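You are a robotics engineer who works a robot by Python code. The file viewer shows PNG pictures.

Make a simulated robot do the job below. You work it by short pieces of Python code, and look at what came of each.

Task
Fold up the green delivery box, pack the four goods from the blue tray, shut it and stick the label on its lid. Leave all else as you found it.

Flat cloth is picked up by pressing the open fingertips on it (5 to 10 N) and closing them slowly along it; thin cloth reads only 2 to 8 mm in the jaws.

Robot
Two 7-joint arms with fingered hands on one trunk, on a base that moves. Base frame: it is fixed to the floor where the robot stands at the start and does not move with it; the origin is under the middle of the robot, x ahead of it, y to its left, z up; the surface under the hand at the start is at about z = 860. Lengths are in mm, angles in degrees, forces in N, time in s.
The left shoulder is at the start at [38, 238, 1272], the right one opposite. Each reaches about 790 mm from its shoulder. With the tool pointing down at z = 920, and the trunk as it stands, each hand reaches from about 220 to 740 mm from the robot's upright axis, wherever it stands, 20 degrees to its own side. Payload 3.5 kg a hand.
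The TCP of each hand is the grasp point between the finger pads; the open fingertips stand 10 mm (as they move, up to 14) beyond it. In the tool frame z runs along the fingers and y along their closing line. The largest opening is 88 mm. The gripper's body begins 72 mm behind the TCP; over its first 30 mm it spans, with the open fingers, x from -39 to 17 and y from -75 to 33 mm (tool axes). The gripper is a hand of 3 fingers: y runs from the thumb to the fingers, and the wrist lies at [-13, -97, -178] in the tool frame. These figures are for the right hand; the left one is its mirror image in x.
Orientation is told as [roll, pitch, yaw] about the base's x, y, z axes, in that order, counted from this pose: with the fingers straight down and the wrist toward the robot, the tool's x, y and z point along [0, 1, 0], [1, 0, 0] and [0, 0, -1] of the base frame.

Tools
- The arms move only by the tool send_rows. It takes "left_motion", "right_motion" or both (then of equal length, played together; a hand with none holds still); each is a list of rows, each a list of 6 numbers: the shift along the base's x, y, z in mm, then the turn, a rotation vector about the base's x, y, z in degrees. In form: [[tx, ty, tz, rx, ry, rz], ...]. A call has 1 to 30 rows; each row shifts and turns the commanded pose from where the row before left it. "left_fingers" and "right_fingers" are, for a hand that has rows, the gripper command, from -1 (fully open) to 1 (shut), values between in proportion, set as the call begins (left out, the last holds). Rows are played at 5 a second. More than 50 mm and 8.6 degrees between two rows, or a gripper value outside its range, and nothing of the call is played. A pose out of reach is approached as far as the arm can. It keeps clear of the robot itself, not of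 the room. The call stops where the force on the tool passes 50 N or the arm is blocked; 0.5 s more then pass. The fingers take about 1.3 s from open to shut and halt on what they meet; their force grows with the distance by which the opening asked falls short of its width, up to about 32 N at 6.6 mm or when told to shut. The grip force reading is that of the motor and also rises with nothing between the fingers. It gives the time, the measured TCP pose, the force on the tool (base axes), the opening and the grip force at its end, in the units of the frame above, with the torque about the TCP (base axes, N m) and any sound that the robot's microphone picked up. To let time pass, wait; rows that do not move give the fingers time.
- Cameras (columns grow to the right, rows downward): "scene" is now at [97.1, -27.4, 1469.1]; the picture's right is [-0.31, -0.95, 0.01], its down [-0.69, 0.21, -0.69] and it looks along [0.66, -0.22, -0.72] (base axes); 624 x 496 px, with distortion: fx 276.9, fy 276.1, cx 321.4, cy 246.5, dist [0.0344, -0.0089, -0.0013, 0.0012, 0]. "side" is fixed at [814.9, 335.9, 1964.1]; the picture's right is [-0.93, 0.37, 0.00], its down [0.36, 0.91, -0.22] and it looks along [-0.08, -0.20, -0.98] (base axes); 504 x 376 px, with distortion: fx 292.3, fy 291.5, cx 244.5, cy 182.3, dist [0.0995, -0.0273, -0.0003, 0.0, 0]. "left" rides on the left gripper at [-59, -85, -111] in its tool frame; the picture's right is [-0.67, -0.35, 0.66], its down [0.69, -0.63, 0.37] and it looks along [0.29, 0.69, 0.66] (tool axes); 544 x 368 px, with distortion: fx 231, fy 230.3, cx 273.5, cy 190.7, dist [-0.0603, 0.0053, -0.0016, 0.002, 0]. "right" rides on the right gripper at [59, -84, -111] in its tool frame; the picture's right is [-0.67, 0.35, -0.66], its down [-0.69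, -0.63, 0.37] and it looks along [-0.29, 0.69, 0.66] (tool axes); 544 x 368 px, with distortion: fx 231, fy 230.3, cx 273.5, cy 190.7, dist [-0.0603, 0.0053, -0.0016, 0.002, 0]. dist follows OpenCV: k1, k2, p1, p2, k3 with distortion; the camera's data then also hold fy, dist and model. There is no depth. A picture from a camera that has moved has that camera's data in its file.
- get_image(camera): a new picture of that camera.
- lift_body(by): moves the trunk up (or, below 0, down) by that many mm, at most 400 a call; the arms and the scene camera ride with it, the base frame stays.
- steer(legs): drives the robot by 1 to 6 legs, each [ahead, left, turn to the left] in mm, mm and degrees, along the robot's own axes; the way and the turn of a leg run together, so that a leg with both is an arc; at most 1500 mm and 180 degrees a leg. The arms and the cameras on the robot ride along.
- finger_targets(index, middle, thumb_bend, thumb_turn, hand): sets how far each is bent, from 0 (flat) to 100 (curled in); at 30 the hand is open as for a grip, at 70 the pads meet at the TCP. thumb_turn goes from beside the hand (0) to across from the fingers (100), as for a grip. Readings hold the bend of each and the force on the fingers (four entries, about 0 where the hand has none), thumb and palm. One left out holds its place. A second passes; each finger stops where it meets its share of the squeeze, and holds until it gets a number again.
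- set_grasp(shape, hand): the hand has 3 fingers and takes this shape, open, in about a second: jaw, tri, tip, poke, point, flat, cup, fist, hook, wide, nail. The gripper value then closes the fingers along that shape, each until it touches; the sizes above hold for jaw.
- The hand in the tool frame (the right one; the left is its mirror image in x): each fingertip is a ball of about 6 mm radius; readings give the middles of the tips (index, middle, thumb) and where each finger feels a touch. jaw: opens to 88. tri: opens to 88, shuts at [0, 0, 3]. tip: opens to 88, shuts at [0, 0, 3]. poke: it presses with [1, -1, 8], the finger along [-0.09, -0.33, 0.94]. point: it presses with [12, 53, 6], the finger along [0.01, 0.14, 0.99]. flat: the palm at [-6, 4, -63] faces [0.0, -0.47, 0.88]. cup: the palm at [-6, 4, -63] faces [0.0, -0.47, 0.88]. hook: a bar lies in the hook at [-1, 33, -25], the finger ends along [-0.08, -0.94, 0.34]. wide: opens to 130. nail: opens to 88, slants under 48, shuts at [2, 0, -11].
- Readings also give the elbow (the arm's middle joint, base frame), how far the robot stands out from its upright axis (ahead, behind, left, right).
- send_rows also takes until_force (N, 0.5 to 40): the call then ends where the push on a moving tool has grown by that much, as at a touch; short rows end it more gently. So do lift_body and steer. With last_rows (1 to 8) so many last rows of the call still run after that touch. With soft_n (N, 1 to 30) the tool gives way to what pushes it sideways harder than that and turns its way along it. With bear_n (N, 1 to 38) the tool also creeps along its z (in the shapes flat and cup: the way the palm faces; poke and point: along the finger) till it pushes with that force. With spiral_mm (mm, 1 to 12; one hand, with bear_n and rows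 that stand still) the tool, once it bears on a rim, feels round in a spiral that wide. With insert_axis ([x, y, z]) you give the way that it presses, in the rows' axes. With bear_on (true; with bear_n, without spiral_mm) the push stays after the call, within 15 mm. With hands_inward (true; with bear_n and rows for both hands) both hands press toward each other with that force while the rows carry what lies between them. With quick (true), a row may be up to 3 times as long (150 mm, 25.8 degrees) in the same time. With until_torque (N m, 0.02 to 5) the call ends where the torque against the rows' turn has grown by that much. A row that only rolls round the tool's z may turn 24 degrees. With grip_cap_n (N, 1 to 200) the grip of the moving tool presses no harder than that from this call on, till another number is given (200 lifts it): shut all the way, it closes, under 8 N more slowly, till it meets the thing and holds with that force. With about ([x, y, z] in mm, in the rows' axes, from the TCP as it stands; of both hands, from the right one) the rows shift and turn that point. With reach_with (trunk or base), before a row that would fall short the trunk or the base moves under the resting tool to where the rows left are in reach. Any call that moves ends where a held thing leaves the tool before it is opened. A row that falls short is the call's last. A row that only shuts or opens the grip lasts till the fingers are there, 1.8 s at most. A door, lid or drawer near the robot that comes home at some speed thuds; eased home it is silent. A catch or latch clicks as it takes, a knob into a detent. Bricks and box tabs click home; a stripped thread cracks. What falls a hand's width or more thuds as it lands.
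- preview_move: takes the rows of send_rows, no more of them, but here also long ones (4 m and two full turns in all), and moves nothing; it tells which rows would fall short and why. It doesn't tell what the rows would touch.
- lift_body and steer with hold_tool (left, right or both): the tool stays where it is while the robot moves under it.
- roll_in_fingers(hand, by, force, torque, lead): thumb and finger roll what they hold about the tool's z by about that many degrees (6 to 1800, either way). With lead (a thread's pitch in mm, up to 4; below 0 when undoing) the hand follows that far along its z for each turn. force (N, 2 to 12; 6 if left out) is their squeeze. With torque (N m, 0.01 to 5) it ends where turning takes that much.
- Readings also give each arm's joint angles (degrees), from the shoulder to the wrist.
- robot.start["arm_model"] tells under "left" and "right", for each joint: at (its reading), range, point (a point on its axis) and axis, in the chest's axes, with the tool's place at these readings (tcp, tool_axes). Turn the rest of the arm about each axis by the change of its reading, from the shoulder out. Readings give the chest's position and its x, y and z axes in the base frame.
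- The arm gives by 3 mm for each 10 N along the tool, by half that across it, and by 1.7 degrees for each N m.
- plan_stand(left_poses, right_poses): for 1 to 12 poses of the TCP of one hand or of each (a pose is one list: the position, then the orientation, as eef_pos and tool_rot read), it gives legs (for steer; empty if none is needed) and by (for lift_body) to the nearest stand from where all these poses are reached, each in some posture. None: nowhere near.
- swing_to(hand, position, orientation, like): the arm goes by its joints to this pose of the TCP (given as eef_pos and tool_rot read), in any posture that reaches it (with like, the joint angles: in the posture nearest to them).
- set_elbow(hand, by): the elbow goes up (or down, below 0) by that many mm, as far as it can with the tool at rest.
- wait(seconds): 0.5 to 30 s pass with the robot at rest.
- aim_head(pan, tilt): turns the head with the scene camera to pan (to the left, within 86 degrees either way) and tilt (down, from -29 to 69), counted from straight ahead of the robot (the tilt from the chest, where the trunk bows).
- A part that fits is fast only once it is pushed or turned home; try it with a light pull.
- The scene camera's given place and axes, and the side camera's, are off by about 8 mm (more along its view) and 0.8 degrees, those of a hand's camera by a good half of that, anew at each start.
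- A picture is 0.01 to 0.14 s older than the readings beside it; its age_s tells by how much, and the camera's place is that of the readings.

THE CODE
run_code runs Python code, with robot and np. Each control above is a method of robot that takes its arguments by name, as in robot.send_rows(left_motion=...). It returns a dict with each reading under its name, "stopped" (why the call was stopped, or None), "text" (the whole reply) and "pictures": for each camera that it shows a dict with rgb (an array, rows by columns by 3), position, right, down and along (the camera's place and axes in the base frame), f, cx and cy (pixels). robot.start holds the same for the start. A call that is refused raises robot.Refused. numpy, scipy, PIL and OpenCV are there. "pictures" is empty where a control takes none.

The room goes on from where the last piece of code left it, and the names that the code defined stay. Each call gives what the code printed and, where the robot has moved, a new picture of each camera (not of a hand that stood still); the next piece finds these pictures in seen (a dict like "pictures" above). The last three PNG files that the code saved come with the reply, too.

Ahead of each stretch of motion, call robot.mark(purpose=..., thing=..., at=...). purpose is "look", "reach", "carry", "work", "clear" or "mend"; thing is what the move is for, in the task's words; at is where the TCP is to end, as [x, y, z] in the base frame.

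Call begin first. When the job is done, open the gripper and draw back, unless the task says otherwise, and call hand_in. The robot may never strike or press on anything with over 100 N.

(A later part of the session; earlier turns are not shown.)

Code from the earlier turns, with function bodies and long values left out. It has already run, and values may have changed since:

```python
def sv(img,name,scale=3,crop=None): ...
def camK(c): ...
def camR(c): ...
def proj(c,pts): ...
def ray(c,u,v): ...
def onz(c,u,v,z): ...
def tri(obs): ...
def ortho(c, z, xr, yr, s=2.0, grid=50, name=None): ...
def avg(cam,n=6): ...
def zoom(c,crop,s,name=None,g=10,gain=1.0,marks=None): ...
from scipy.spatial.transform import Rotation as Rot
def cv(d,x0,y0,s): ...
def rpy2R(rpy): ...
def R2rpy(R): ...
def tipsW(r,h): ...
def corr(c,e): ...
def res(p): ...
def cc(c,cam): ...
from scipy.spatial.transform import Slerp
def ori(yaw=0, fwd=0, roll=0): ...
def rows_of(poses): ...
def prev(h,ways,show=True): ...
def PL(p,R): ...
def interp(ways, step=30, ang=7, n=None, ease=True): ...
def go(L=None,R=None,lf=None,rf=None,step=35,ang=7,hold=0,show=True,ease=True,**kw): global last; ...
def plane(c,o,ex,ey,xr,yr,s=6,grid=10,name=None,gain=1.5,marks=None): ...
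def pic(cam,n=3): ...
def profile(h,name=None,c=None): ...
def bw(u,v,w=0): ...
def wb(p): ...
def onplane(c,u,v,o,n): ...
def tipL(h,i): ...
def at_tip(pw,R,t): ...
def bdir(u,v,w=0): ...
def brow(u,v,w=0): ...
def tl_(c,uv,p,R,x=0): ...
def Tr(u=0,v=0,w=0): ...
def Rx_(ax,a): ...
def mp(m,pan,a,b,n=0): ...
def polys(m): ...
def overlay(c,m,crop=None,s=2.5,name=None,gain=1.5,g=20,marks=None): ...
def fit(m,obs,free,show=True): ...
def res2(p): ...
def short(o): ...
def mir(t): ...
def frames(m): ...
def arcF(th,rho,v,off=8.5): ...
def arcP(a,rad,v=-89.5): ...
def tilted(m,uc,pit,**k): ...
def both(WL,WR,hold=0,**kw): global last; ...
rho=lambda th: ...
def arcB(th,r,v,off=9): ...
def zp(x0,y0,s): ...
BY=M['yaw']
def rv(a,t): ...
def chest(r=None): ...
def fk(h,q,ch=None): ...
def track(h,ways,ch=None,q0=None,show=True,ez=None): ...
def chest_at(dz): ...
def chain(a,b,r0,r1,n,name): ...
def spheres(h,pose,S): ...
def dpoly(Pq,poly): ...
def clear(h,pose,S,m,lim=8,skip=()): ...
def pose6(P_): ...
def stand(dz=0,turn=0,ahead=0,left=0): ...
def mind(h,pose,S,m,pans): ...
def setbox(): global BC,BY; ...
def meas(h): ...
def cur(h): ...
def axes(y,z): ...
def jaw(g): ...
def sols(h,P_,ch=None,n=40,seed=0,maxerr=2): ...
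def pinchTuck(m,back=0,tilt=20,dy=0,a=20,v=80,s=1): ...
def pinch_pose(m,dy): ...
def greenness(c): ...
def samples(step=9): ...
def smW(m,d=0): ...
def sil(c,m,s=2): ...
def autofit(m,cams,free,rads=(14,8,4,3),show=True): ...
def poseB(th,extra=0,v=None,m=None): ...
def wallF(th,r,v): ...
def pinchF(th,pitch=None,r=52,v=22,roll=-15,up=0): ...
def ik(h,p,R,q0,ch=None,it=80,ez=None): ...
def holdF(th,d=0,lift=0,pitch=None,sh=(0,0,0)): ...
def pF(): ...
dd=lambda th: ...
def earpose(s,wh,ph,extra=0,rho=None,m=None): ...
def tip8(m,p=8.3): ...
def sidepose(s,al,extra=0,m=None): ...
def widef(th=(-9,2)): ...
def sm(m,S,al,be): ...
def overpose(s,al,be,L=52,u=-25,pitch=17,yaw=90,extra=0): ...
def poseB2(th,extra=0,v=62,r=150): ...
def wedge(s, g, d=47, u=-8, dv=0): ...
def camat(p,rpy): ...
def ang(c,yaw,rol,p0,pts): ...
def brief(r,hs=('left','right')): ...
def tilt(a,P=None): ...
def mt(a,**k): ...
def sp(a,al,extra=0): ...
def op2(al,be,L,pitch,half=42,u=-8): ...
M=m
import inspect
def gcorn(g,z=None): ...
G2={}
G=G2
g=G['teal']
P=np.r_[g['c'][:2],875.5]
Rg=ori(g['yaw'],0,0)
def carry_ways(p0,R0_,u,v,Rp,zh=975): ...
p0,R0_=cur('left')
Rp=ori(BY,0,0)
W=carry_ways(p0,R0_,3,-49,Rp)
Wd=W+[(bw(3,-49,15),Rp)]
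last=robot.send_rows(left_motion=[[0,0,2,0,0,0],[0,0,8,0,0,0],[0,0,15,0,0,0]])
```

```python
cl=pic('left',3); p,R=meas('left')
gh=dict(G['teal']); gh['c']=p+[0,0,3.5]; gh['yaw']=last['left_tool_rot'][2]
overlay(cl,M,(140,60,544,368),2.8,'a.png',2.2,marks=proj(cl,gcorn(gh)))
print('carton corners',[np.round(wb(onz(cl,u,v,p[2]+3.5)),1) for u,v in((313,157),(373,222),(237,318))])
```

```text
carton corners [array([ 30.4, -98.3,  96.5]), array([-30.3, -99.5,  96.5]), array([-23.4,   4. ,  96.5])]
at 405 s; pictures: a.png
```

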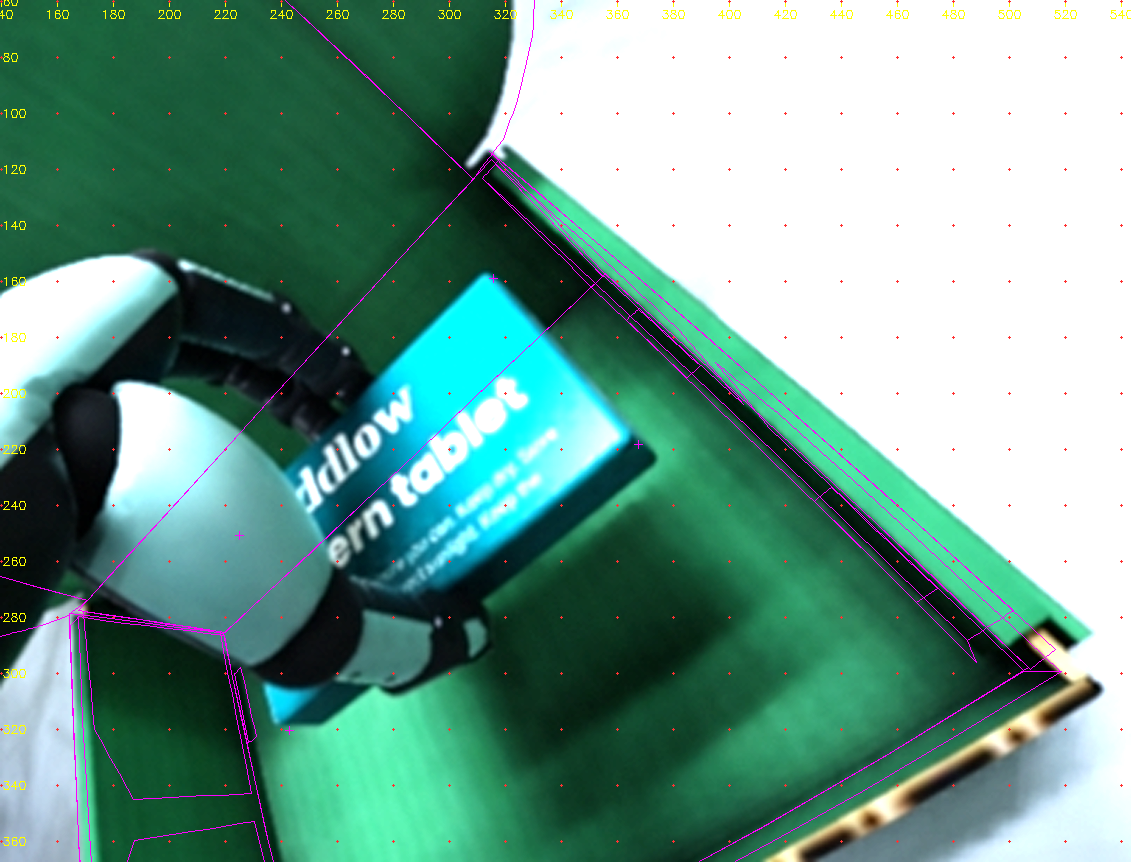

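```python
def lower(P,Rp):
    global last
    p0,R0_=cur('left')
    ps=interp([(p0,R0_),(P+[0,0,8],Rp)],22,7)+[(P+[0,0,3],Rp),(P,Rp)]
    last=robot.send_rows(left_motion=rows_of(ps)+[[0.]*6]); brief(last,('left',))
P=bw(4,-49,15.5); lower(P,Rp)
def back_ways(g,zh=945,Rg=None):
    p0,R0_=cur('left'); Rg=ori(g['yaw'],0,0) if Rg is None else Rg; b=wb(p0)
    return [(np.r_[p0[:2],935],R0_),(np.r_[bw(b[0]-6,b[1]+30)[:2],968],R0_),(np.r_[bw(-8,190)[:2],972],R0_),(np.r_[g['c'][:2]+[0,-45],zh+15],Rg),(np.r_[g['c'][:2],zh],Rg)]
Wb=back_ways(G['orange'],925)
print(short(prev('left',Wb,False)))
```

```text
t 406.3 stopped: None
left pos [517.1, -102.4, 877.7] rot [0.2, 0.0, 2.1] F [-0.8, -0.2, -1.3] T [0.01, -0.02, -0.01] w 51.1 gf 12.2 wide
   bend [46.0, 46.0, 48.0, 100.0] ff [6.7, 4.4, 0.0, 0.0, 11.2, 0.0] tips [[-5.2, 31.4, 3.9], [9.9, 33.0, 2.8], [-0.2, -31.3, 1.9]] 
   tipsW [[548.7, -106.4, 873.8], [549.7, -91.3, 874.9], [485.8, -103.7, 875.8]] elbow [330.7, 181.1, 1068.1] q [66.5, 11.5, -64.4, 75.1, 54.6, -101.5, 112.7]
  > left_touch: [[-4.8, 29.5, 4.1], [9.7, 29.1, 3.0], [-0.4, -27.3, 1.1]]
every row is in reach
at 406 s; pictures: scene, left, side
```

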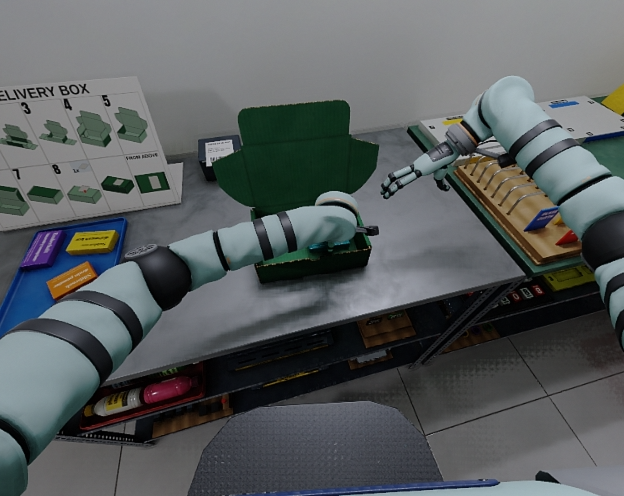

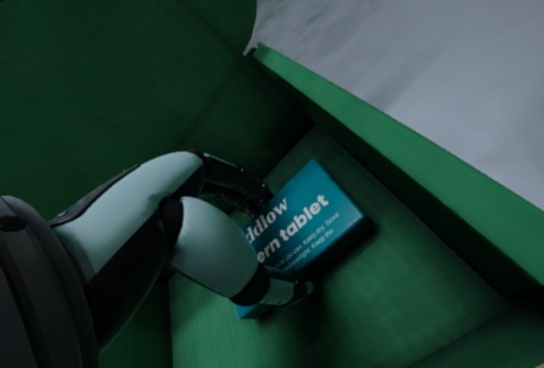

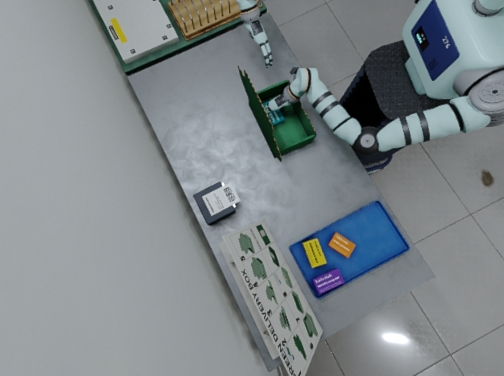

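```python
last=robot.send_rows(left_motion=[[0,0,-2,0,0,0],[0,0,-2,0,0,0]],until_force=2.5); brief(last,('left',))
def release_and_go(Wb,thing,g=-0.17):
    global last
    robot.mark(purpose='clear',thing=thing,at=np.array(Wb[0][0]).tolist())
    last=robot.send_rows(left_motion=[[0.]*6],left_fingers=g); brief(last,('left',))
Wb=back_ways(G['orange'],925)
release_and_go(Wb,'teal carton')
robot.mark(purpose='reach',thing='orange carton',at=np.r_[G['orange']['c'][:2],874.5].tolist())
go(L=back_ways(G['orange'],925),step=42,ang=8)
```

```text
t 407.5 stopped: stopped in row 2 (left hand): the force on the tool changed by as much as was asked; the commanded pose now lies on the row's line, as far along as the tool got
left pos [517.9, -101.7, 875.3] rot [0.2, 0.0, 2.1] F [-0.8, 0.1, -0.1] T [-0.02, 0.0, 0.01] w 51.1 gf 11.9 wide
   bend [46.0, 46.0, 48.0, 100.0] ff [6.8, 4.5, 0.1, 0.0, 11.3, 0.1] tips [[-5.2, 31.4, 3.9], [9.9, 33.0, 2.8], [-0.2, -31.3, 1.9]] 
   tipsW [[549.5, -105.7, 871.4], [550.5, -90.6, 872.5], [486.6, -103.0, 873.4]] elbow [332.2, 182.5, 1066.3] q [66.2, 11.5, -64.5, 74.8, 54.2, -101.0, 112.5]
  > left_touch: [[-5.1, 28.5, 4.3], [9.6, 29.3, 2.2], [-0.4, -27.1, 1.8]]
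t 408.7 stopped: None
left pos [518.0, -101.7, 875.3] rot [0.2, 0.0, 2.1] F [0.6, -0.5, -0.2] T [-0.02, 0.01, 0.02] w 76.4 gf 0.0 wide
   bend [35.0, 35.0, 36.0, 99.0] ff [0.0, 0.0, 0.0, 0.1, 0.1, 0.0] tips [[-4.7, 44.2, 3.4], [10.6, 43.7, 3.2], [1.2, -43.5, 2.4]] 
   tipsW [[562.3, -104.8, 871.9], [561.3, -89.5, 872.1], [474.5, -102.1, 872.9]] elbow [332.2, 182.5, 1066.3] q [66.2, 11.5, -64.6, 74.8, 54.2, -101.0, 112.5]
  > left_mean force: [-0.1, 0.0, 0.06]
  > right_mean force: [-0.06, 0.27, -0.08]
t 413.5 stopped: None
left pos [495.7, 465.7, 923.6] rot [-0.5, 0.1, 33.4] F [1.1, -0.6, -1.0] T [0.01, 0.01, -0.01] w 76.9 gf 0.1 wide
   bend [35.0, 35.0, 36.0, 98.0] ff [0.0, 0.0, 0.0, 0.0, 0.1, 0.1] tips [[-4.7, 44.2, 3.4], [10.6, 43.7, 3.2], [0.2, -44.3, 2.3]] 
   tipsW [[535.2, 486.1, 920.2], [526.4, 498.6, 920.2], [458.6, 441.5, 921.4]] elbow [147.4, 526.9, 1174.0] q [16.7, 86.0, -26.4, 104.1, 66.0, -72.5, 95.1]
at 414 s; pictures: scene, left, side
```

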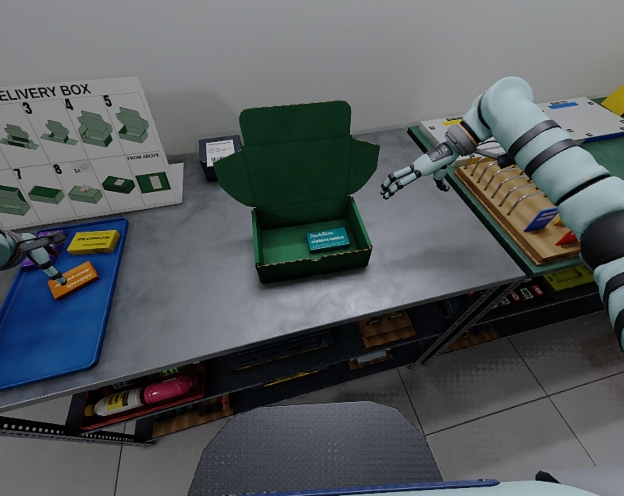

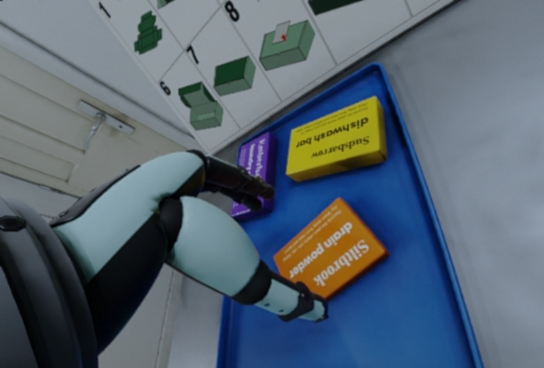

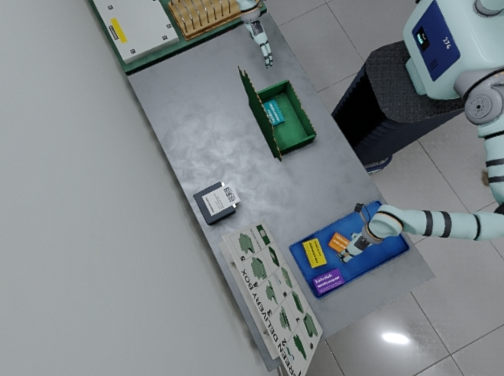

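```python
cl2=pic('left',3)
ks=['orange','yellow','purple']
mk=np.vstack([proj(cl2,gcorn(G[k])) for k in ks]+[proj(cl2,gcorn(G[k],864)) for k in ks])
zoom(cl2,(200,50,440,320),4,'a.png',20,1.4,mk)
cs=pic('scene',2); zoom(cs,(240,190,390,290),6,'b.png',20,1.6,proj(cs,gcorn(dict(G['teal'],c=np.array([518,-101.7,879]),yaw=2.1))))
```

```text
at 414 s; pictures: a.png, b.png
```

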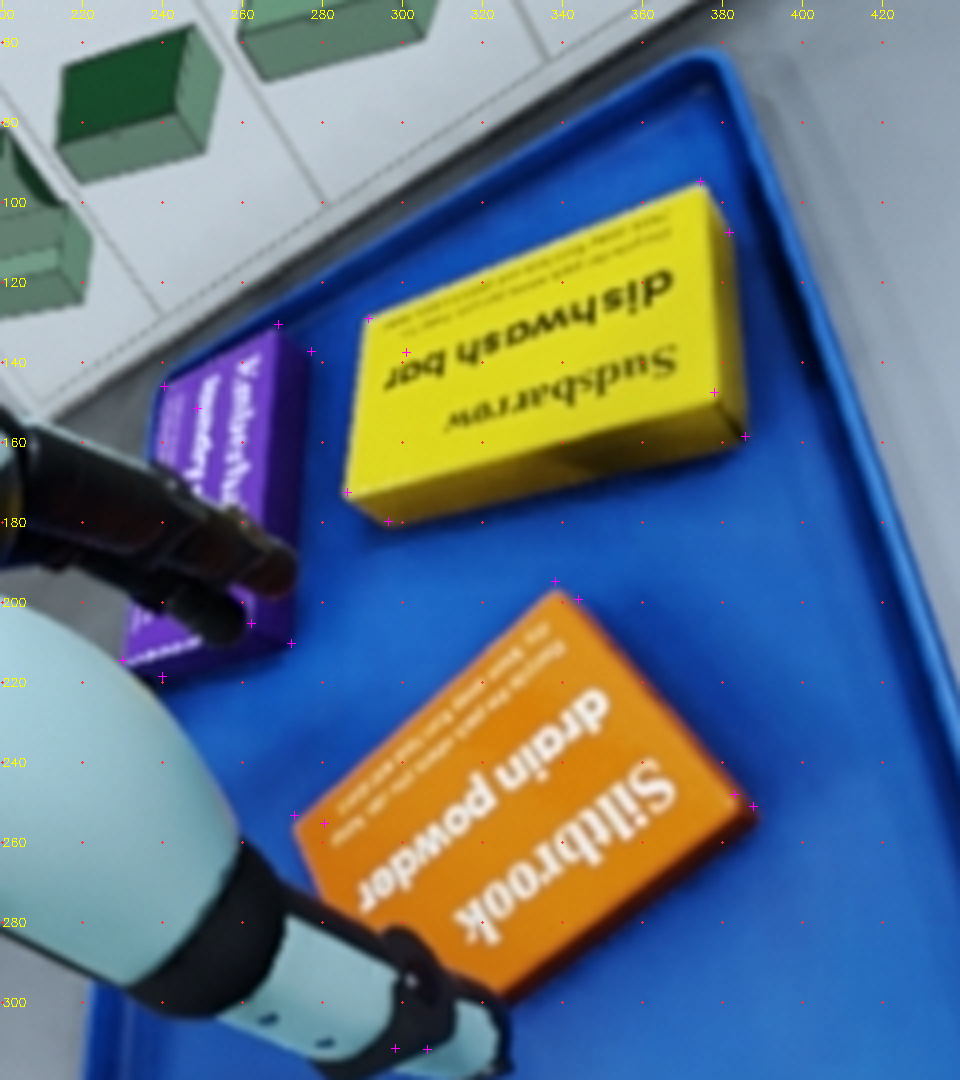

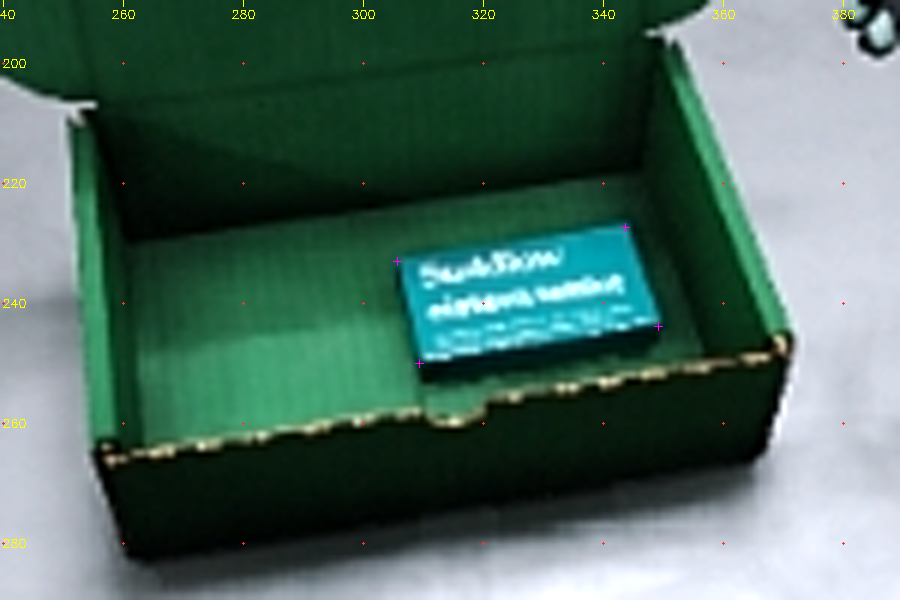

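```python
g=G['orange']; P=np.array([495.0,465.6,874.3]); Rg=ori(g['yaw'],0,0)
go(L=[(P,Rg)],step=18)
def grip_lift():
    global last
    last=robot.send_rows(left_motion=[[0.]*6],left_fingers=1,grip_cap_n=12); brief(last,('left',)); zg=meas('left')[0][2]
    last=robot.send_rows(left_motion=[[0,0,0,0,0,0],[0,0,2,0,0,0],[0,0,8,0,0,0],[0,0,15,0,0,0]]); brief(last,('left',))
    return zg,(not last['stopped'] and sum(last['left_finger forces'])>6 and last['left_gripper_width']>46)
if not last['stopped']:
    p0,R0_=cur('left')
    robot.mark(purpose='carry',thing='orange carton',at=bw(6,-47.5,30).tolist())
    zg,ok=grip_lift()
    if ok: go(L=carry_ways(p0,R0_,6,-47.5,Rp)[1:],step=42,ang=8)
```

```text
t 414.7 stopped: None
left pos [493.4, 463.8, 874.0] rot [0.0, -0.2, 33.5] F [-0.3, -0.8, -0.2] T [-0.01, 0.01, 0.01] w 76.9 gf 0.1 wide
   bend [35.0, 35.0, 36.0, 98.0] ff [0.2, 0.1, 0.0, 0.0, 0.0, 0.0] tips [[-4.7, 44.2, 3.4], [10.6, 43.7, 3.2], [0.2, -44.3, 2.3]] 
   tipsW [[532.9, 484.3, 870.8], [524.0, 496.8, 871.0], [456.4, 439.5, 871.5]] elbow [143.7, 519.5, 1142.1] q [15.4, 79.7, -28.9, 100.4, 57.7, -69.6, 95.3]
t 416.2 stopped: None
left pos [493.2, 463.7, 874.1] rot [0.0, -0.2, 33.5] F [0.4, 1.1, 0.0] T [0.03, -0.01, 0.0] w 52.0 gf 12.2 wide
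   bend [47.0, 47.0, 46.0, 99.0] ff [3.3, 1.9, 0.0, 0.0, 5.1, 0.0] tips [[-4.5, 30.7, 3.6], [9.1, 31.7, 2.9], [0.8, -32.8, 3.7]] 
   tipsW [[521.3, 476.9, 870.6], [514.6, 488.8, 871.3], [465.4, 446.3, 870.3]] elbow [143.7, 519.5, 1142.1] q [15.4, 79.7, -28.9, 100.4, 57.7, -69.6, 95.3]
  > left_mean force: [0.09, 0.07, 0.2]
  > left_touch: [[-5.3, 26.8, 2.9], [9.5, 27.4, 2.8], [0.1, -28.9, 3.2]]
  > right_mean force: [-0.03, -0.06, -0.05]
t 417.5 stopped: None
left pos [495.9, 465.6, 898.4] rot [0.0, -0.2, 33.5] F [-0.4, -0.8, -1.3] T [0.0, -0.03, 0.01] w 50.2 gf 12.0 wide
   bend [47.0, 47.0, 48.0, 100.0] ff [7.1, 4.3, 0.1, 0.1, 11.4, 0.0] tips [[-4.5, 30.7, 3.6], [9.3, 31.3, 2.9], [0.0, -31.6, 2.1]] 
   tipsW [[524.0, 478.8, 894.9], [516.9, 490.6, 895.6], [469.6, 448.2, 896.2]] elbow [149.2, 523.0, 1153.6] q [16.0, 82.6, -27.6, 102.2, 61.5, -71.3, 95.2]
  > left_touch: [[-5.5, 27.4, 3.3], [8.7, 27.0, 2.8], [0.5, -28.5, 2.3]]
t 421.9 stopped: None
left pos [515.8, -103.6, 952.0] rot [0.2, 0.1, 2.0] F [0.1, 0.1, -1.1] T [-0.03, -0.02, 0.03] w 49.4 gf 12.4 wide
   bend [48.0, 47.0, 48.0, 100.0] ff [7.5, 4.2, 0.1, 0.0, 11.8, 0.0] tips [[-4.5, 30.7, 3.6], [9.3, 31.3, 2.9], [0.0, -31.6, 2.1]] 
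   tipsW [[546.6, -107.0, 948.3], [546.8, -93.2, 949.1], [484.2, -104.7, 950.0]] elbow [344.4, 180.3, 1095.5] q [70.9, 13.3, -58.0, 81.4, 64.5, -114.5, 115.8]
  > left_touch: [[-5.4, 27.8, 3.0], [8.9, 27.3, 3.0], [0.3, -29.1, 2.1]]
at 422 s; pictures: scene, left, side
```

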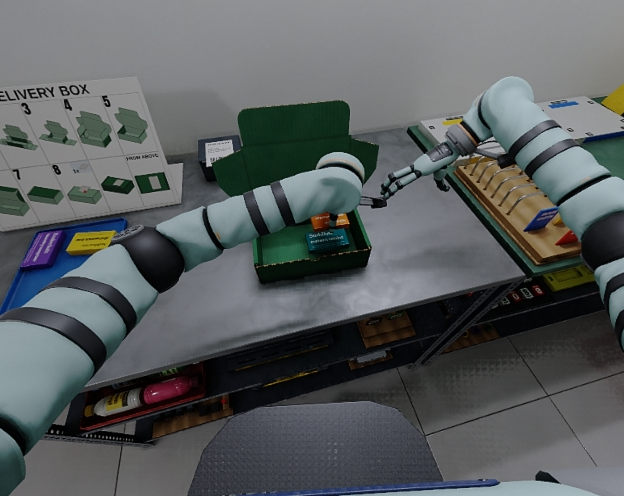

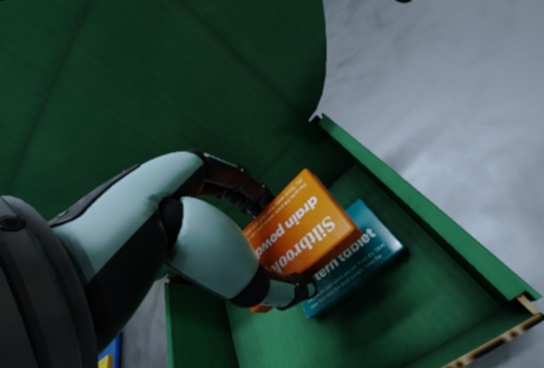

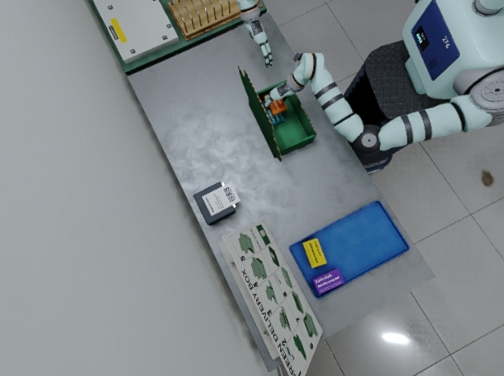

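```python
def lower2(P,Rp):
    global last
    p0,R0_=cur('left')
    ps=interp([(p0,R0_),(P+[0,0,4],Rp)],22,7)
    last=robot.send_rows(left_motion=rows_of(ps)); brief(last,('left',))
    if last['stopped']: return False
    last=robot.send_rows(left_motion=[[0,0,-3,0,0,0]]*3,until_force=3); brief(last,('left',)); return True
ok=lower2(np.array([515.5,-102.5,889.3]),Rp)
Wb=back_ways(G['yellow'],935)
print(short(prev('left',Wb,False)))
if ok:
    release_and_go(Wb,'orange carton')
    robot.mark(purpose='reach',thing='yellow carton',at=np.r_[G['yellow']['c'][:2],876].tolist())
    go(L=back_ways(G['yellow'],935),step=42,ang=8)
```

```text
t 423.2 stopped: None
left pos [516.0, -100.7, 894.5] rot [-0.1, -0.2, 2.0] F [-0.2, 0.2, -1.0] T [-0.03, -0.01, 0.0] w 49.6 gf 12.4 wide
   bend [48.0, 47.0, 48.0, 100.0] ff [7.4, 4.3, 0.1, 0.1, 11.7, 0.1] tips [[-4.5, 30.7, 3.6], [9.3, 31.3, 2.9], [1.1, -32.0, 2.4]] 
   tipsW [[546.9, -104.1, 891.0], [547.0, -90.3, 891.7], [484.0, -100.7, 892.0]] elbow [332.9, 186.4, 1071.6] q [66.3, 12.3, -62.3, 77.7, 55.8, -104.7, 113.3]
  > left_touch: [[-4.5, 27.5, 3.7], [8.5, 27.1, 3.0], [0.9, -29.2, 1.8]]
t 424.4 stopped: stopped in row 3 (left hand): the force on the tool changed by as much as was asked; the commanded pose now lies on the row's line, as far along as the tool got
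left pos [517.9, -102.0, 888.8] rot [-0.2, -0.2, 2.0] F [0.9, -0.6, 0.4] T [-0.05, -0.02, 0.01] w 49.6 gf 11.7 wide
   bend [48.0, 47.0, 48.0, 100.0] ff [7.3, 4.2, 0.0, 0.1, 11.8, 0.1] tips [[-5.4, 29.5, 2.6], [9.3, 31.3, 2.9], [1.0, -33.9, 2.6]] 
   tipsW [[547.6, -106.4, 886.3], [548.9, -91.6, 886.0], [484.0, -102.2, 886.1]] elbow [334.3, 187.3, 1072.7] q [66.9, 12.7, -63.7, 77.3, 56.0, -103.3, 113.6]
  > left_touch: [[-5.0, 26.4, 2.9], [8.9, 26.7, 3.6], [1.2, -29.5, 1.8]]
every row is in reach
t 425.8 stopped: None
left pos [517.8, -102.0, 888.6] rot [-0.2, -0.2, 2.0] F [0.4, 0.5, -0.6] T [0.01, -0.03, 0.03] w 75.3 gf 0.0 wide
   bend [35.0, 35.0, 36.0, 98.0] ff [0.0, 0.0, 0.1, 0.1, 0.0, 0.1] tips [[-4.9, 44.3, 3.8], [9.5, 43.8, 3.0], [0.3, -45.3, 2.1]] 
   tipsW [[562.3, -105.4, 885.0], [561.3, -91.0, 885.7], [472.5, -103.3, 886.3]] elbow [334.3, 187.3, 1072.7] q [66.9, 12.7, -63.7, 77.3, 56.0, -103.3, 113.6]
  > left_mean force: [-0.15, -0.17, 0.4]
  > right_mean force: [0.07, 0.1, -0.11]
t 430.5 stopped: None
left pos [599.2, 456.8, 937.1] rot [-0.1, 0.1, -3.3] F [0.5, -0.5, 0.2] T [0.03, -0.04, 0.0] w 75.3 gf 0.1 wide
   bend [35.0, 35.0, 36.0, 98.0] ff [0.0, 0.0, 0.1, 0.0, 0.0, 0.0] tips [[-4.9, 44.3, 3.8], [9.5, 43.8, 3.0], [0.3, -45.3, 2.1]] 
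   tipsW [[643.1, 449.4, 933.2], [643.5, 463.8, 934.0], [554.0, 459.7, 935.1]] elbow [213.4, 487.4, 1130.3] q [35.2, 71.4, -26.7, 72.6, 88.2, -60.5, 22.2]
at 431 s; pictures: scene, left, side
```

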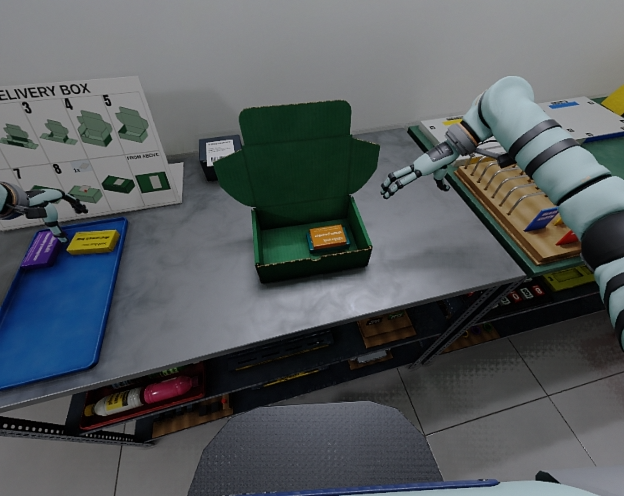

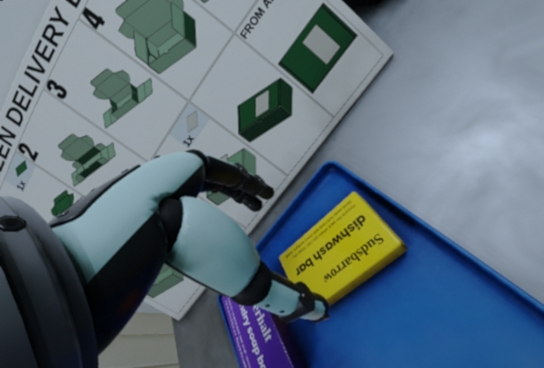

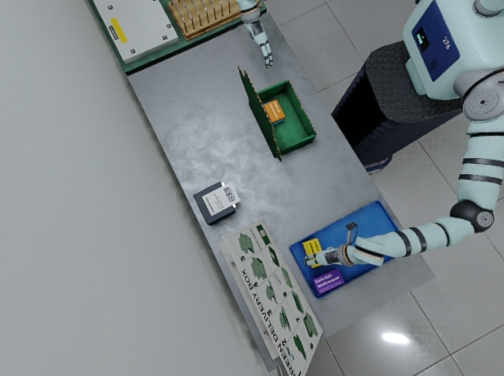

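```python
cl3=pic('left',3)
ks=['yellow','purple']
mk=np.vstack([proj(cl3,gcorn(G[k])) for k in ks]+[proj(cl3,gcorn(G[k],864)) for k in ks])
zoom(cl3,(200,140,440,368),4.5,'a.png',20,1.5,mk)
cd=pic('side',6)
mk=np.vstack([proj(cd,gcorn(G[k])) for k in ks])
zoom(cd,(280,225,360,305),12,'b.png',10,1.3,mk)
```

```text
at 431 s; pictures: a.png, b.png
```

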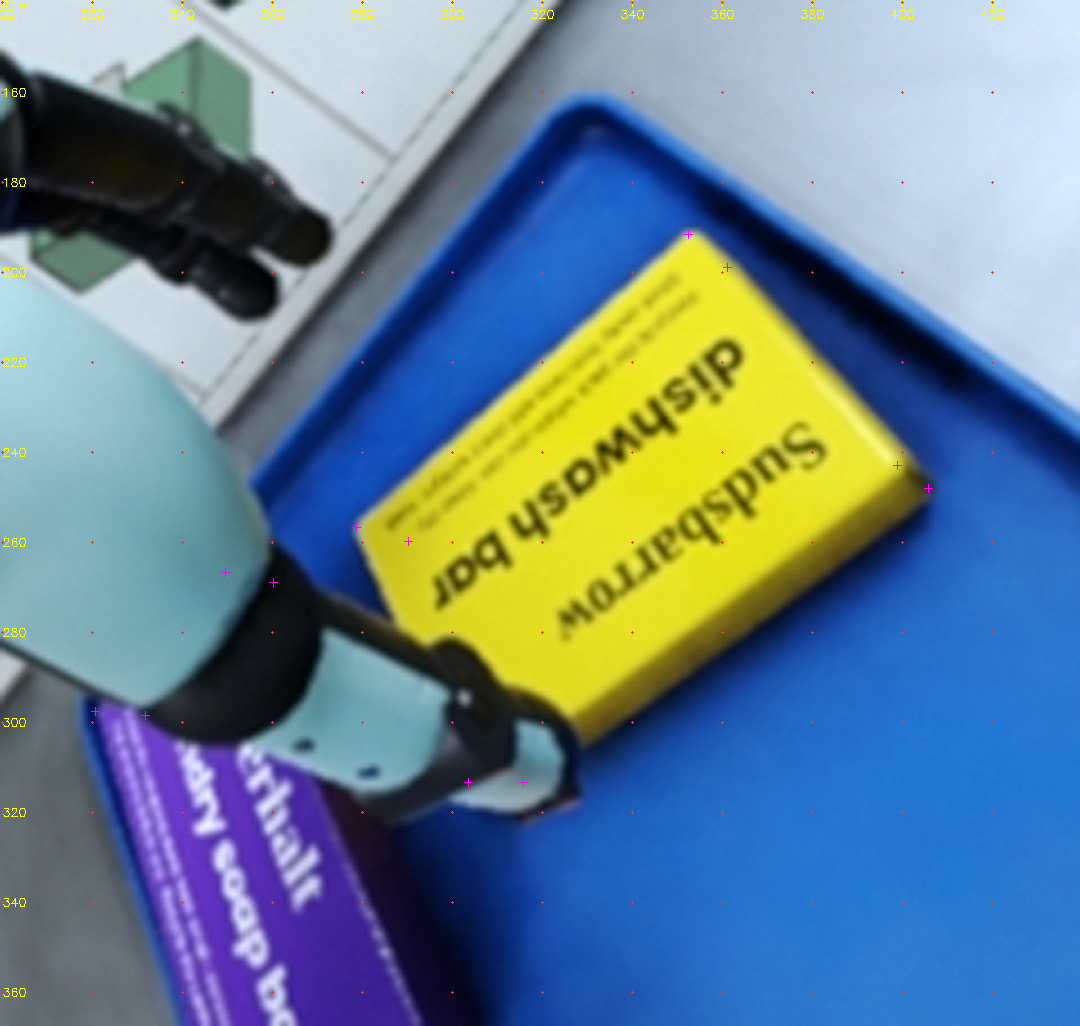

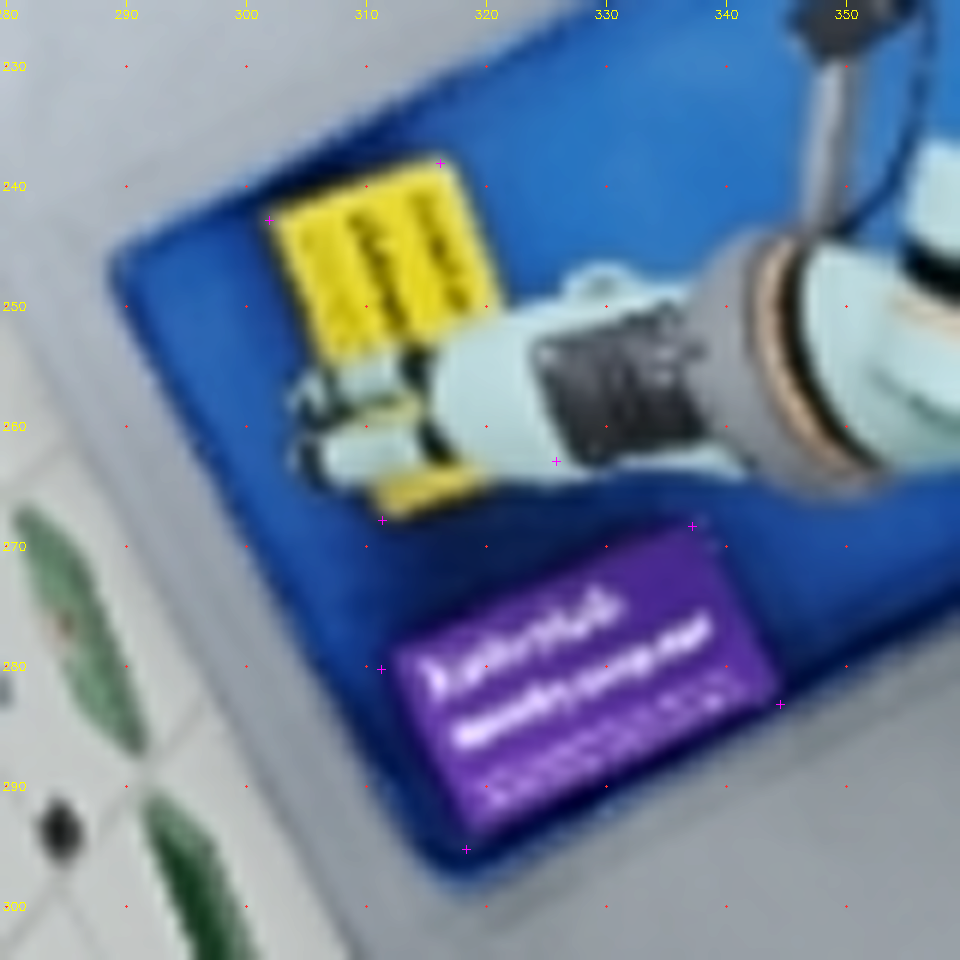

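```python
g=G['yellow']; P=np.array([600.0,453.0,876]); Rg=ori(g['yaw'],0,0)
go(L=[(P,Rg)],step=18)
cl4=pic('left',3)
if not last['stopped']:
    p0,R0_=cur('left')
    robot.mark(purpose='carry',thing='yellow carton',at=bw(6,49,16).tolist())
    W=[(p0+[0,0,25],R0_),(np.r_[p0[:2]+[-20,-60],940],R0_),(np.r_[bw(-5,215)[:2],972],Rp),(np.r_[bw(0,70)[:2],972],Rp),(np.r_[bw(4,49)[:2],952],Rp)]
    for p in interp([(p0,R0_)]+W+[(bw(4,49,16),Rp)],30,9): 
        c_=clear('left',p,jaw(36),M,14)
        if c_: print(np.round(wb(p[0])),c_)
    zg,ok=grip_lift()
    if ok: go(L=W[1:],step=42,ang=8)
```

```text
t 431.8 stopped: None
left pos [599.5, 451.1, 876.1] rot [-0.1, 0.3, -4.0] F [-0.2, 0.1, -0.1] T [0.01, 0.04, -0.02] w 75.3 gf 0.1 wide
   bend [35.0, 35.0, 36.0, 98.0] ff [0.0, 0.0, 0.1, 0.1, 0.0, 0.1] tips [[-4.9, 44.3, 3.8], [9.5, 43.8, 3.0], [0.3, -45.3, 2.1]] 
   tipsW [[643.3, 443.1, 872.1], [643.8, 457.5, 872.9], [554.3, 454.6, 874.2]] elbow [215.5, 473.5, 1097.9] q [33.0, 65.3, -28.0, 67.7, 83.3, -53.7, 17.6]
[105. 502.  17.] {'thumb-table': 8, 'index-table': 7, 'middle-table': 7}
[ 4. 49. 16.] {'thumb-base': 4, 'index-base': 4, 'middle-base': 3, 'thumb-table': 8, 'index-table': 7, 'middle-table': 6}
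t 433.3 stopped: None
left pos [599.6, 450.9, 876.3] rot [-0.1, 0.3, -4.0] F [-0.6, -0.1, 0.0] T [0.0, -0.04, 0.01] w 51.2 gf 12.1 wide
   bend [48.0, 48.0, 46.0, 99.0] ff [1.8, 1.2, 0.0, 0.0, 3.2, 0.0] tips [[-5.0, 29.9, 3.8], [8.7, 28.8, 4.6], [-0.7, -35.1, 1.6]] 
   tipsW [[629.1, 443.8, 872.4], [628.9, 457.6, 871.5], [564.5, 452.6, 874.9]] elbow [215.5, 473.5, 1097.9] q [33.1, 65.3, -28.0, 67.7, 83.3, -53.8, 17.6]
  > left_mean force: [-0.18, -0.33, 0.13]
  > left_touch: [[-4.3, 25.0, 3.4], [9.2, 25.0, 3.9], [-0.5, -30.5, 3.0]]
  > right_mean force: [-0.07, 0.1, -0.12]
t 434.6 stopped: None
left pos [599.4, 452.1, 900.0] rot [0.0, 0.2, -3.9] F [0.1, -0.3, -1.1] T [0.05, 0.01, 0.05] w 49.2 gf 11.6 wide
   bend [49.0, 49.0, 47.0, 99.0] ff [7.7, 4.3, 0.0, 0.0, 12.0, 0.1] tips [[-4.7, 29.4, 3.5], [9.4, 29.7, 3.6], [0.1, -33.6, 2.8]] 
   tipsW [[628.4, 445.4, 896.4], [629.7, 459.5, 896.3], [565.9, 454.5, 897.3]] elbow [216.4, 481.5, 1115.2] q [33.6, 67.9, -27.4, 70.5, 84.9, -56.6, 20.1]
  > left_touch: [[-5.0, 25.5, 2.4], [8.3, 25.3, 3.3], [-0.1, -28.6, 2.3]]
t 438.4 stopped: None
left pos [514.6, -5.9, 953.1] rot [0.3, -0.1, 1.4] F [-0.1, 0.4, -1.7] T [0.01, -0.02, -0.03] w 48.7 gf 11.9 wide
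   bend [49.0, 49.0, 47.0, 99.0] ff [7.6, 4.3, 0.1, 0.1, 12.0, 0.0] tips [[-4.7, 29.4, 3.5], [9.4, 29.7, 3.6], [0.1, -33.6, 2.8]] 
   tipsW [[544.1, -9.9, 949.6], [544.1, 4.2, 949.6], [481.0, -6.6, 950.2]] elbow [339.0, 278.1, 1082.7] q [62.9, 29.6, -55.0, 100.2, 67.7, -116.6, 114.8]
  > left_touch: [[-5.9, 26.1, 3.1], [9.9, 26.5, 2.8], [0.5, -28.5, 2.6]]
at 438 s; pictures: scene, left, side
```

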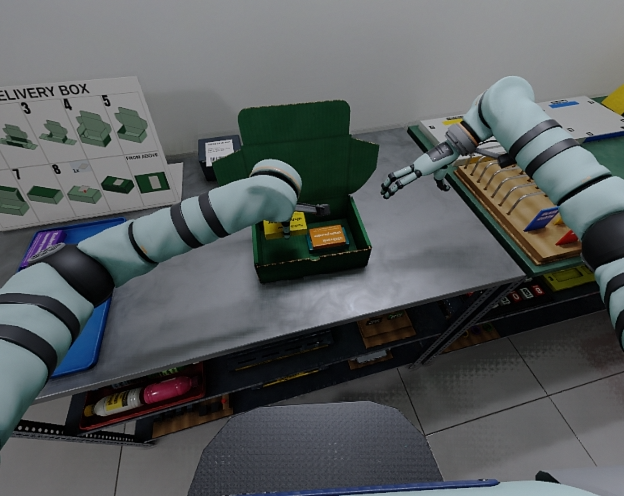

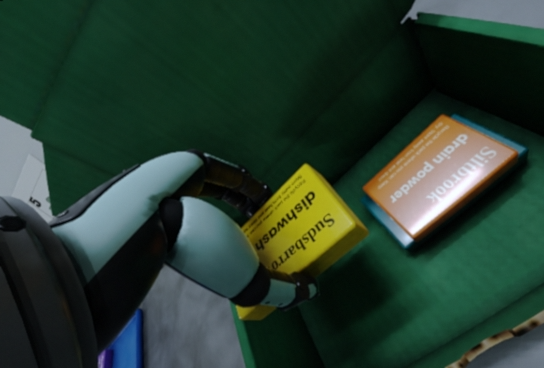

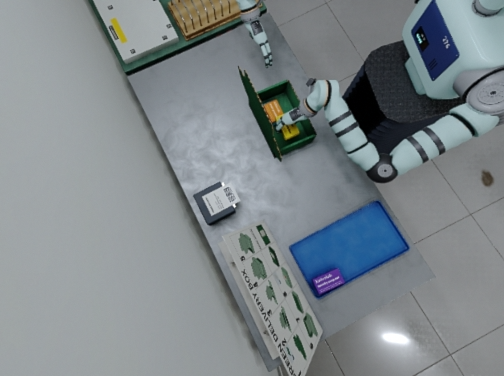

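```python
cl5=pic('left',3); p,R=meas('left')
print('yellow',[np.round(wb(onz(cl5,u,v,p[2]+5.7)),1) for u,v in((305,163),(356,227),(240,319))])
print('teal',[np.round(wb(onz(cl5,u,v,879)),1) for u,v in((361,197),(405,247),(528,151))])
overlay(cl5,M,(140,0,544,368),2.5,'a.png',2.0)
mk=np.vstack([proj(cl4,gcorn(G['purple'])),proj(cl4,gcorn(G['purple'],864))])
zoom(cl4,(100,100,420,368),3.4,'b.png',20,1.5,mk)
cd=pic('side',8); zoom(cd,(295,255,360,305),16,'c.png',5,1.5,proj(cd,gcorn(G['purple'])))
```

```text
yellow [array([33.2,  5.8, 99.3]), array([-24. ,   6.2,  99.3]), array([-22.2,  96.9,  99.3])]
teal [array([34.6, -0.8, 19.5]), array([-20.8,   0.6,  19.5]), array([-22.1, -96.4,  19.5])]
at 438 s; pictures: a.png, b.png, c.png
```

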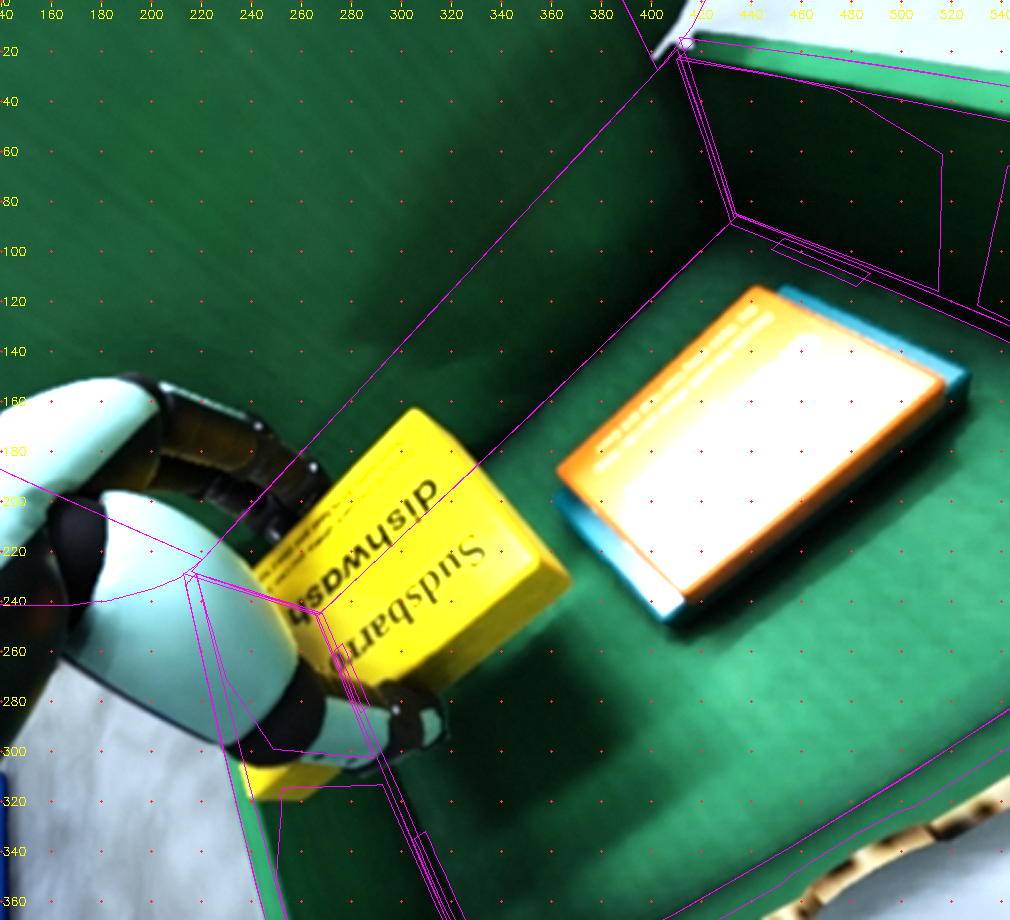

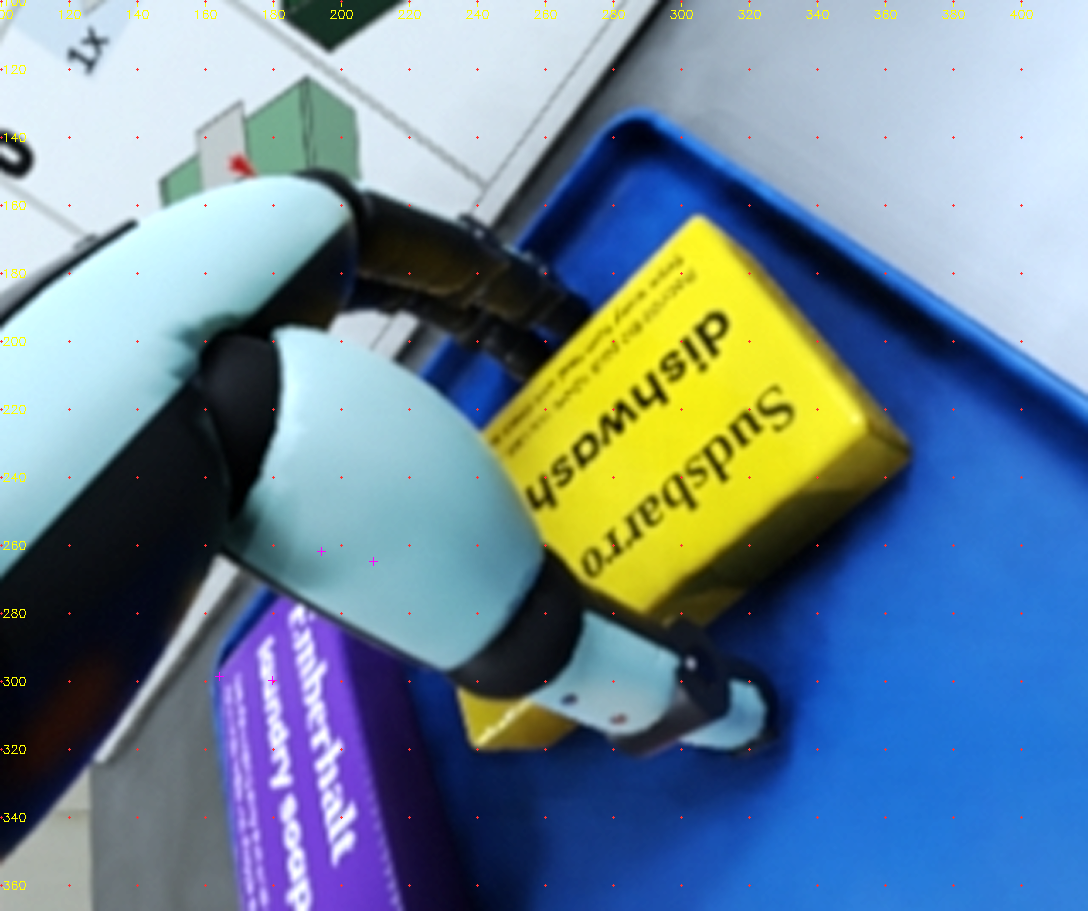

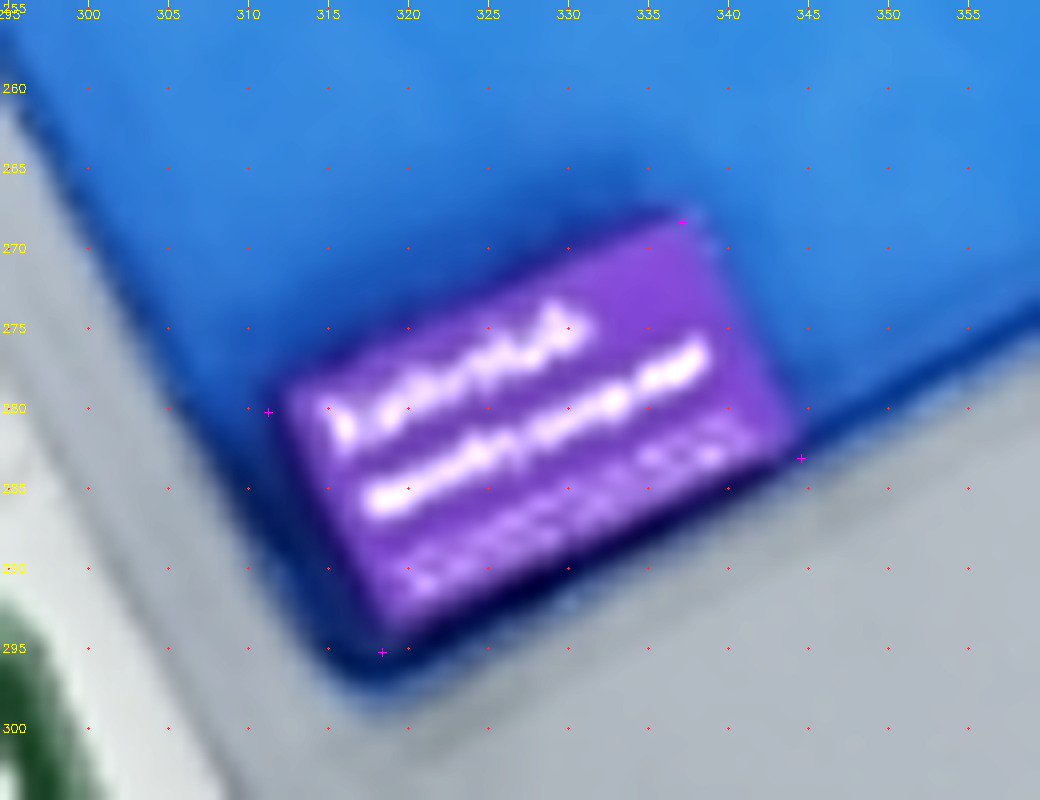

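```python
ok=lower2(np.array([515.0,-8.0,875.3]),Rp)
```

```text
t 439.7 stopped: None
left pos [514.0, -6.3, 876.5] rot [-0.1, 0.2, 2.2] F [-1.0, -0.4, -1.3] T [0.0, 0.02, 0.0] w 48.7 gf 11.7 wide
   bend [49.0, 49.0, 47.0, 99.0] ff [7.6, 4.3, 0.0, 0.1, 11.9, 0.1] tips [[-4.7, 29.4, 3.5], [9.4, 29.7, 3.6], [0.1, -33.6, 2.8]] 
   tipsW [[543.5, -9.9, 872.9], [543.3, 4.2, 872.8], [480.4, -7.5, 873.8]] elbow [322.8, 276.1, 1050.8] q [57.2, 27.1, -59.9, 93.9, 55.1, -104.5, 111.0]
  > left_touch: [[-5.1, 26.9, 3.5], [8.8, 25.1, 3.0], [0.1, -28.6, 2.5]]
t 440.7 stopped: stopped in row 3 (left hand): the force on the tool changed by as much as was asked; the commanded pose now lies on the row's line, as far along as the tool got
left pos [514.9, -8.1, 873.5] rot [-0.1, 0.0, 2.2] F [-0.5, -0.4, -0.7] T [0.01, 0.0, 0.05] w 48.6 gf 11.6 wide
   bend [49.0, 49.0, 47.0, 100.0] ff [7.5, 4.4, 0.0, 0.1, 12.0, 0.0] tips [[-4.7, 29.4, 3.5], [9.3, 30.2, 3.0], [-0.5, -33.5, 2.3]] 
   tipsW [[544.5, -11.7, 870.0], [544.7, 2.3, 870.5], [481.4, -9.9, 871.2]] elbow [319.7, 272.5, 1051.2] q [57.0, 26.8, -60.0, 93.5, 54.6, -104.1, 110.8]
  > left_touch: [[-5.0, 26.2, 3.4], [8.9, 26.2, 3.1], [-0.3, -29.2, 2.3]]
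at 441 s; pictures: scene, left, side
```

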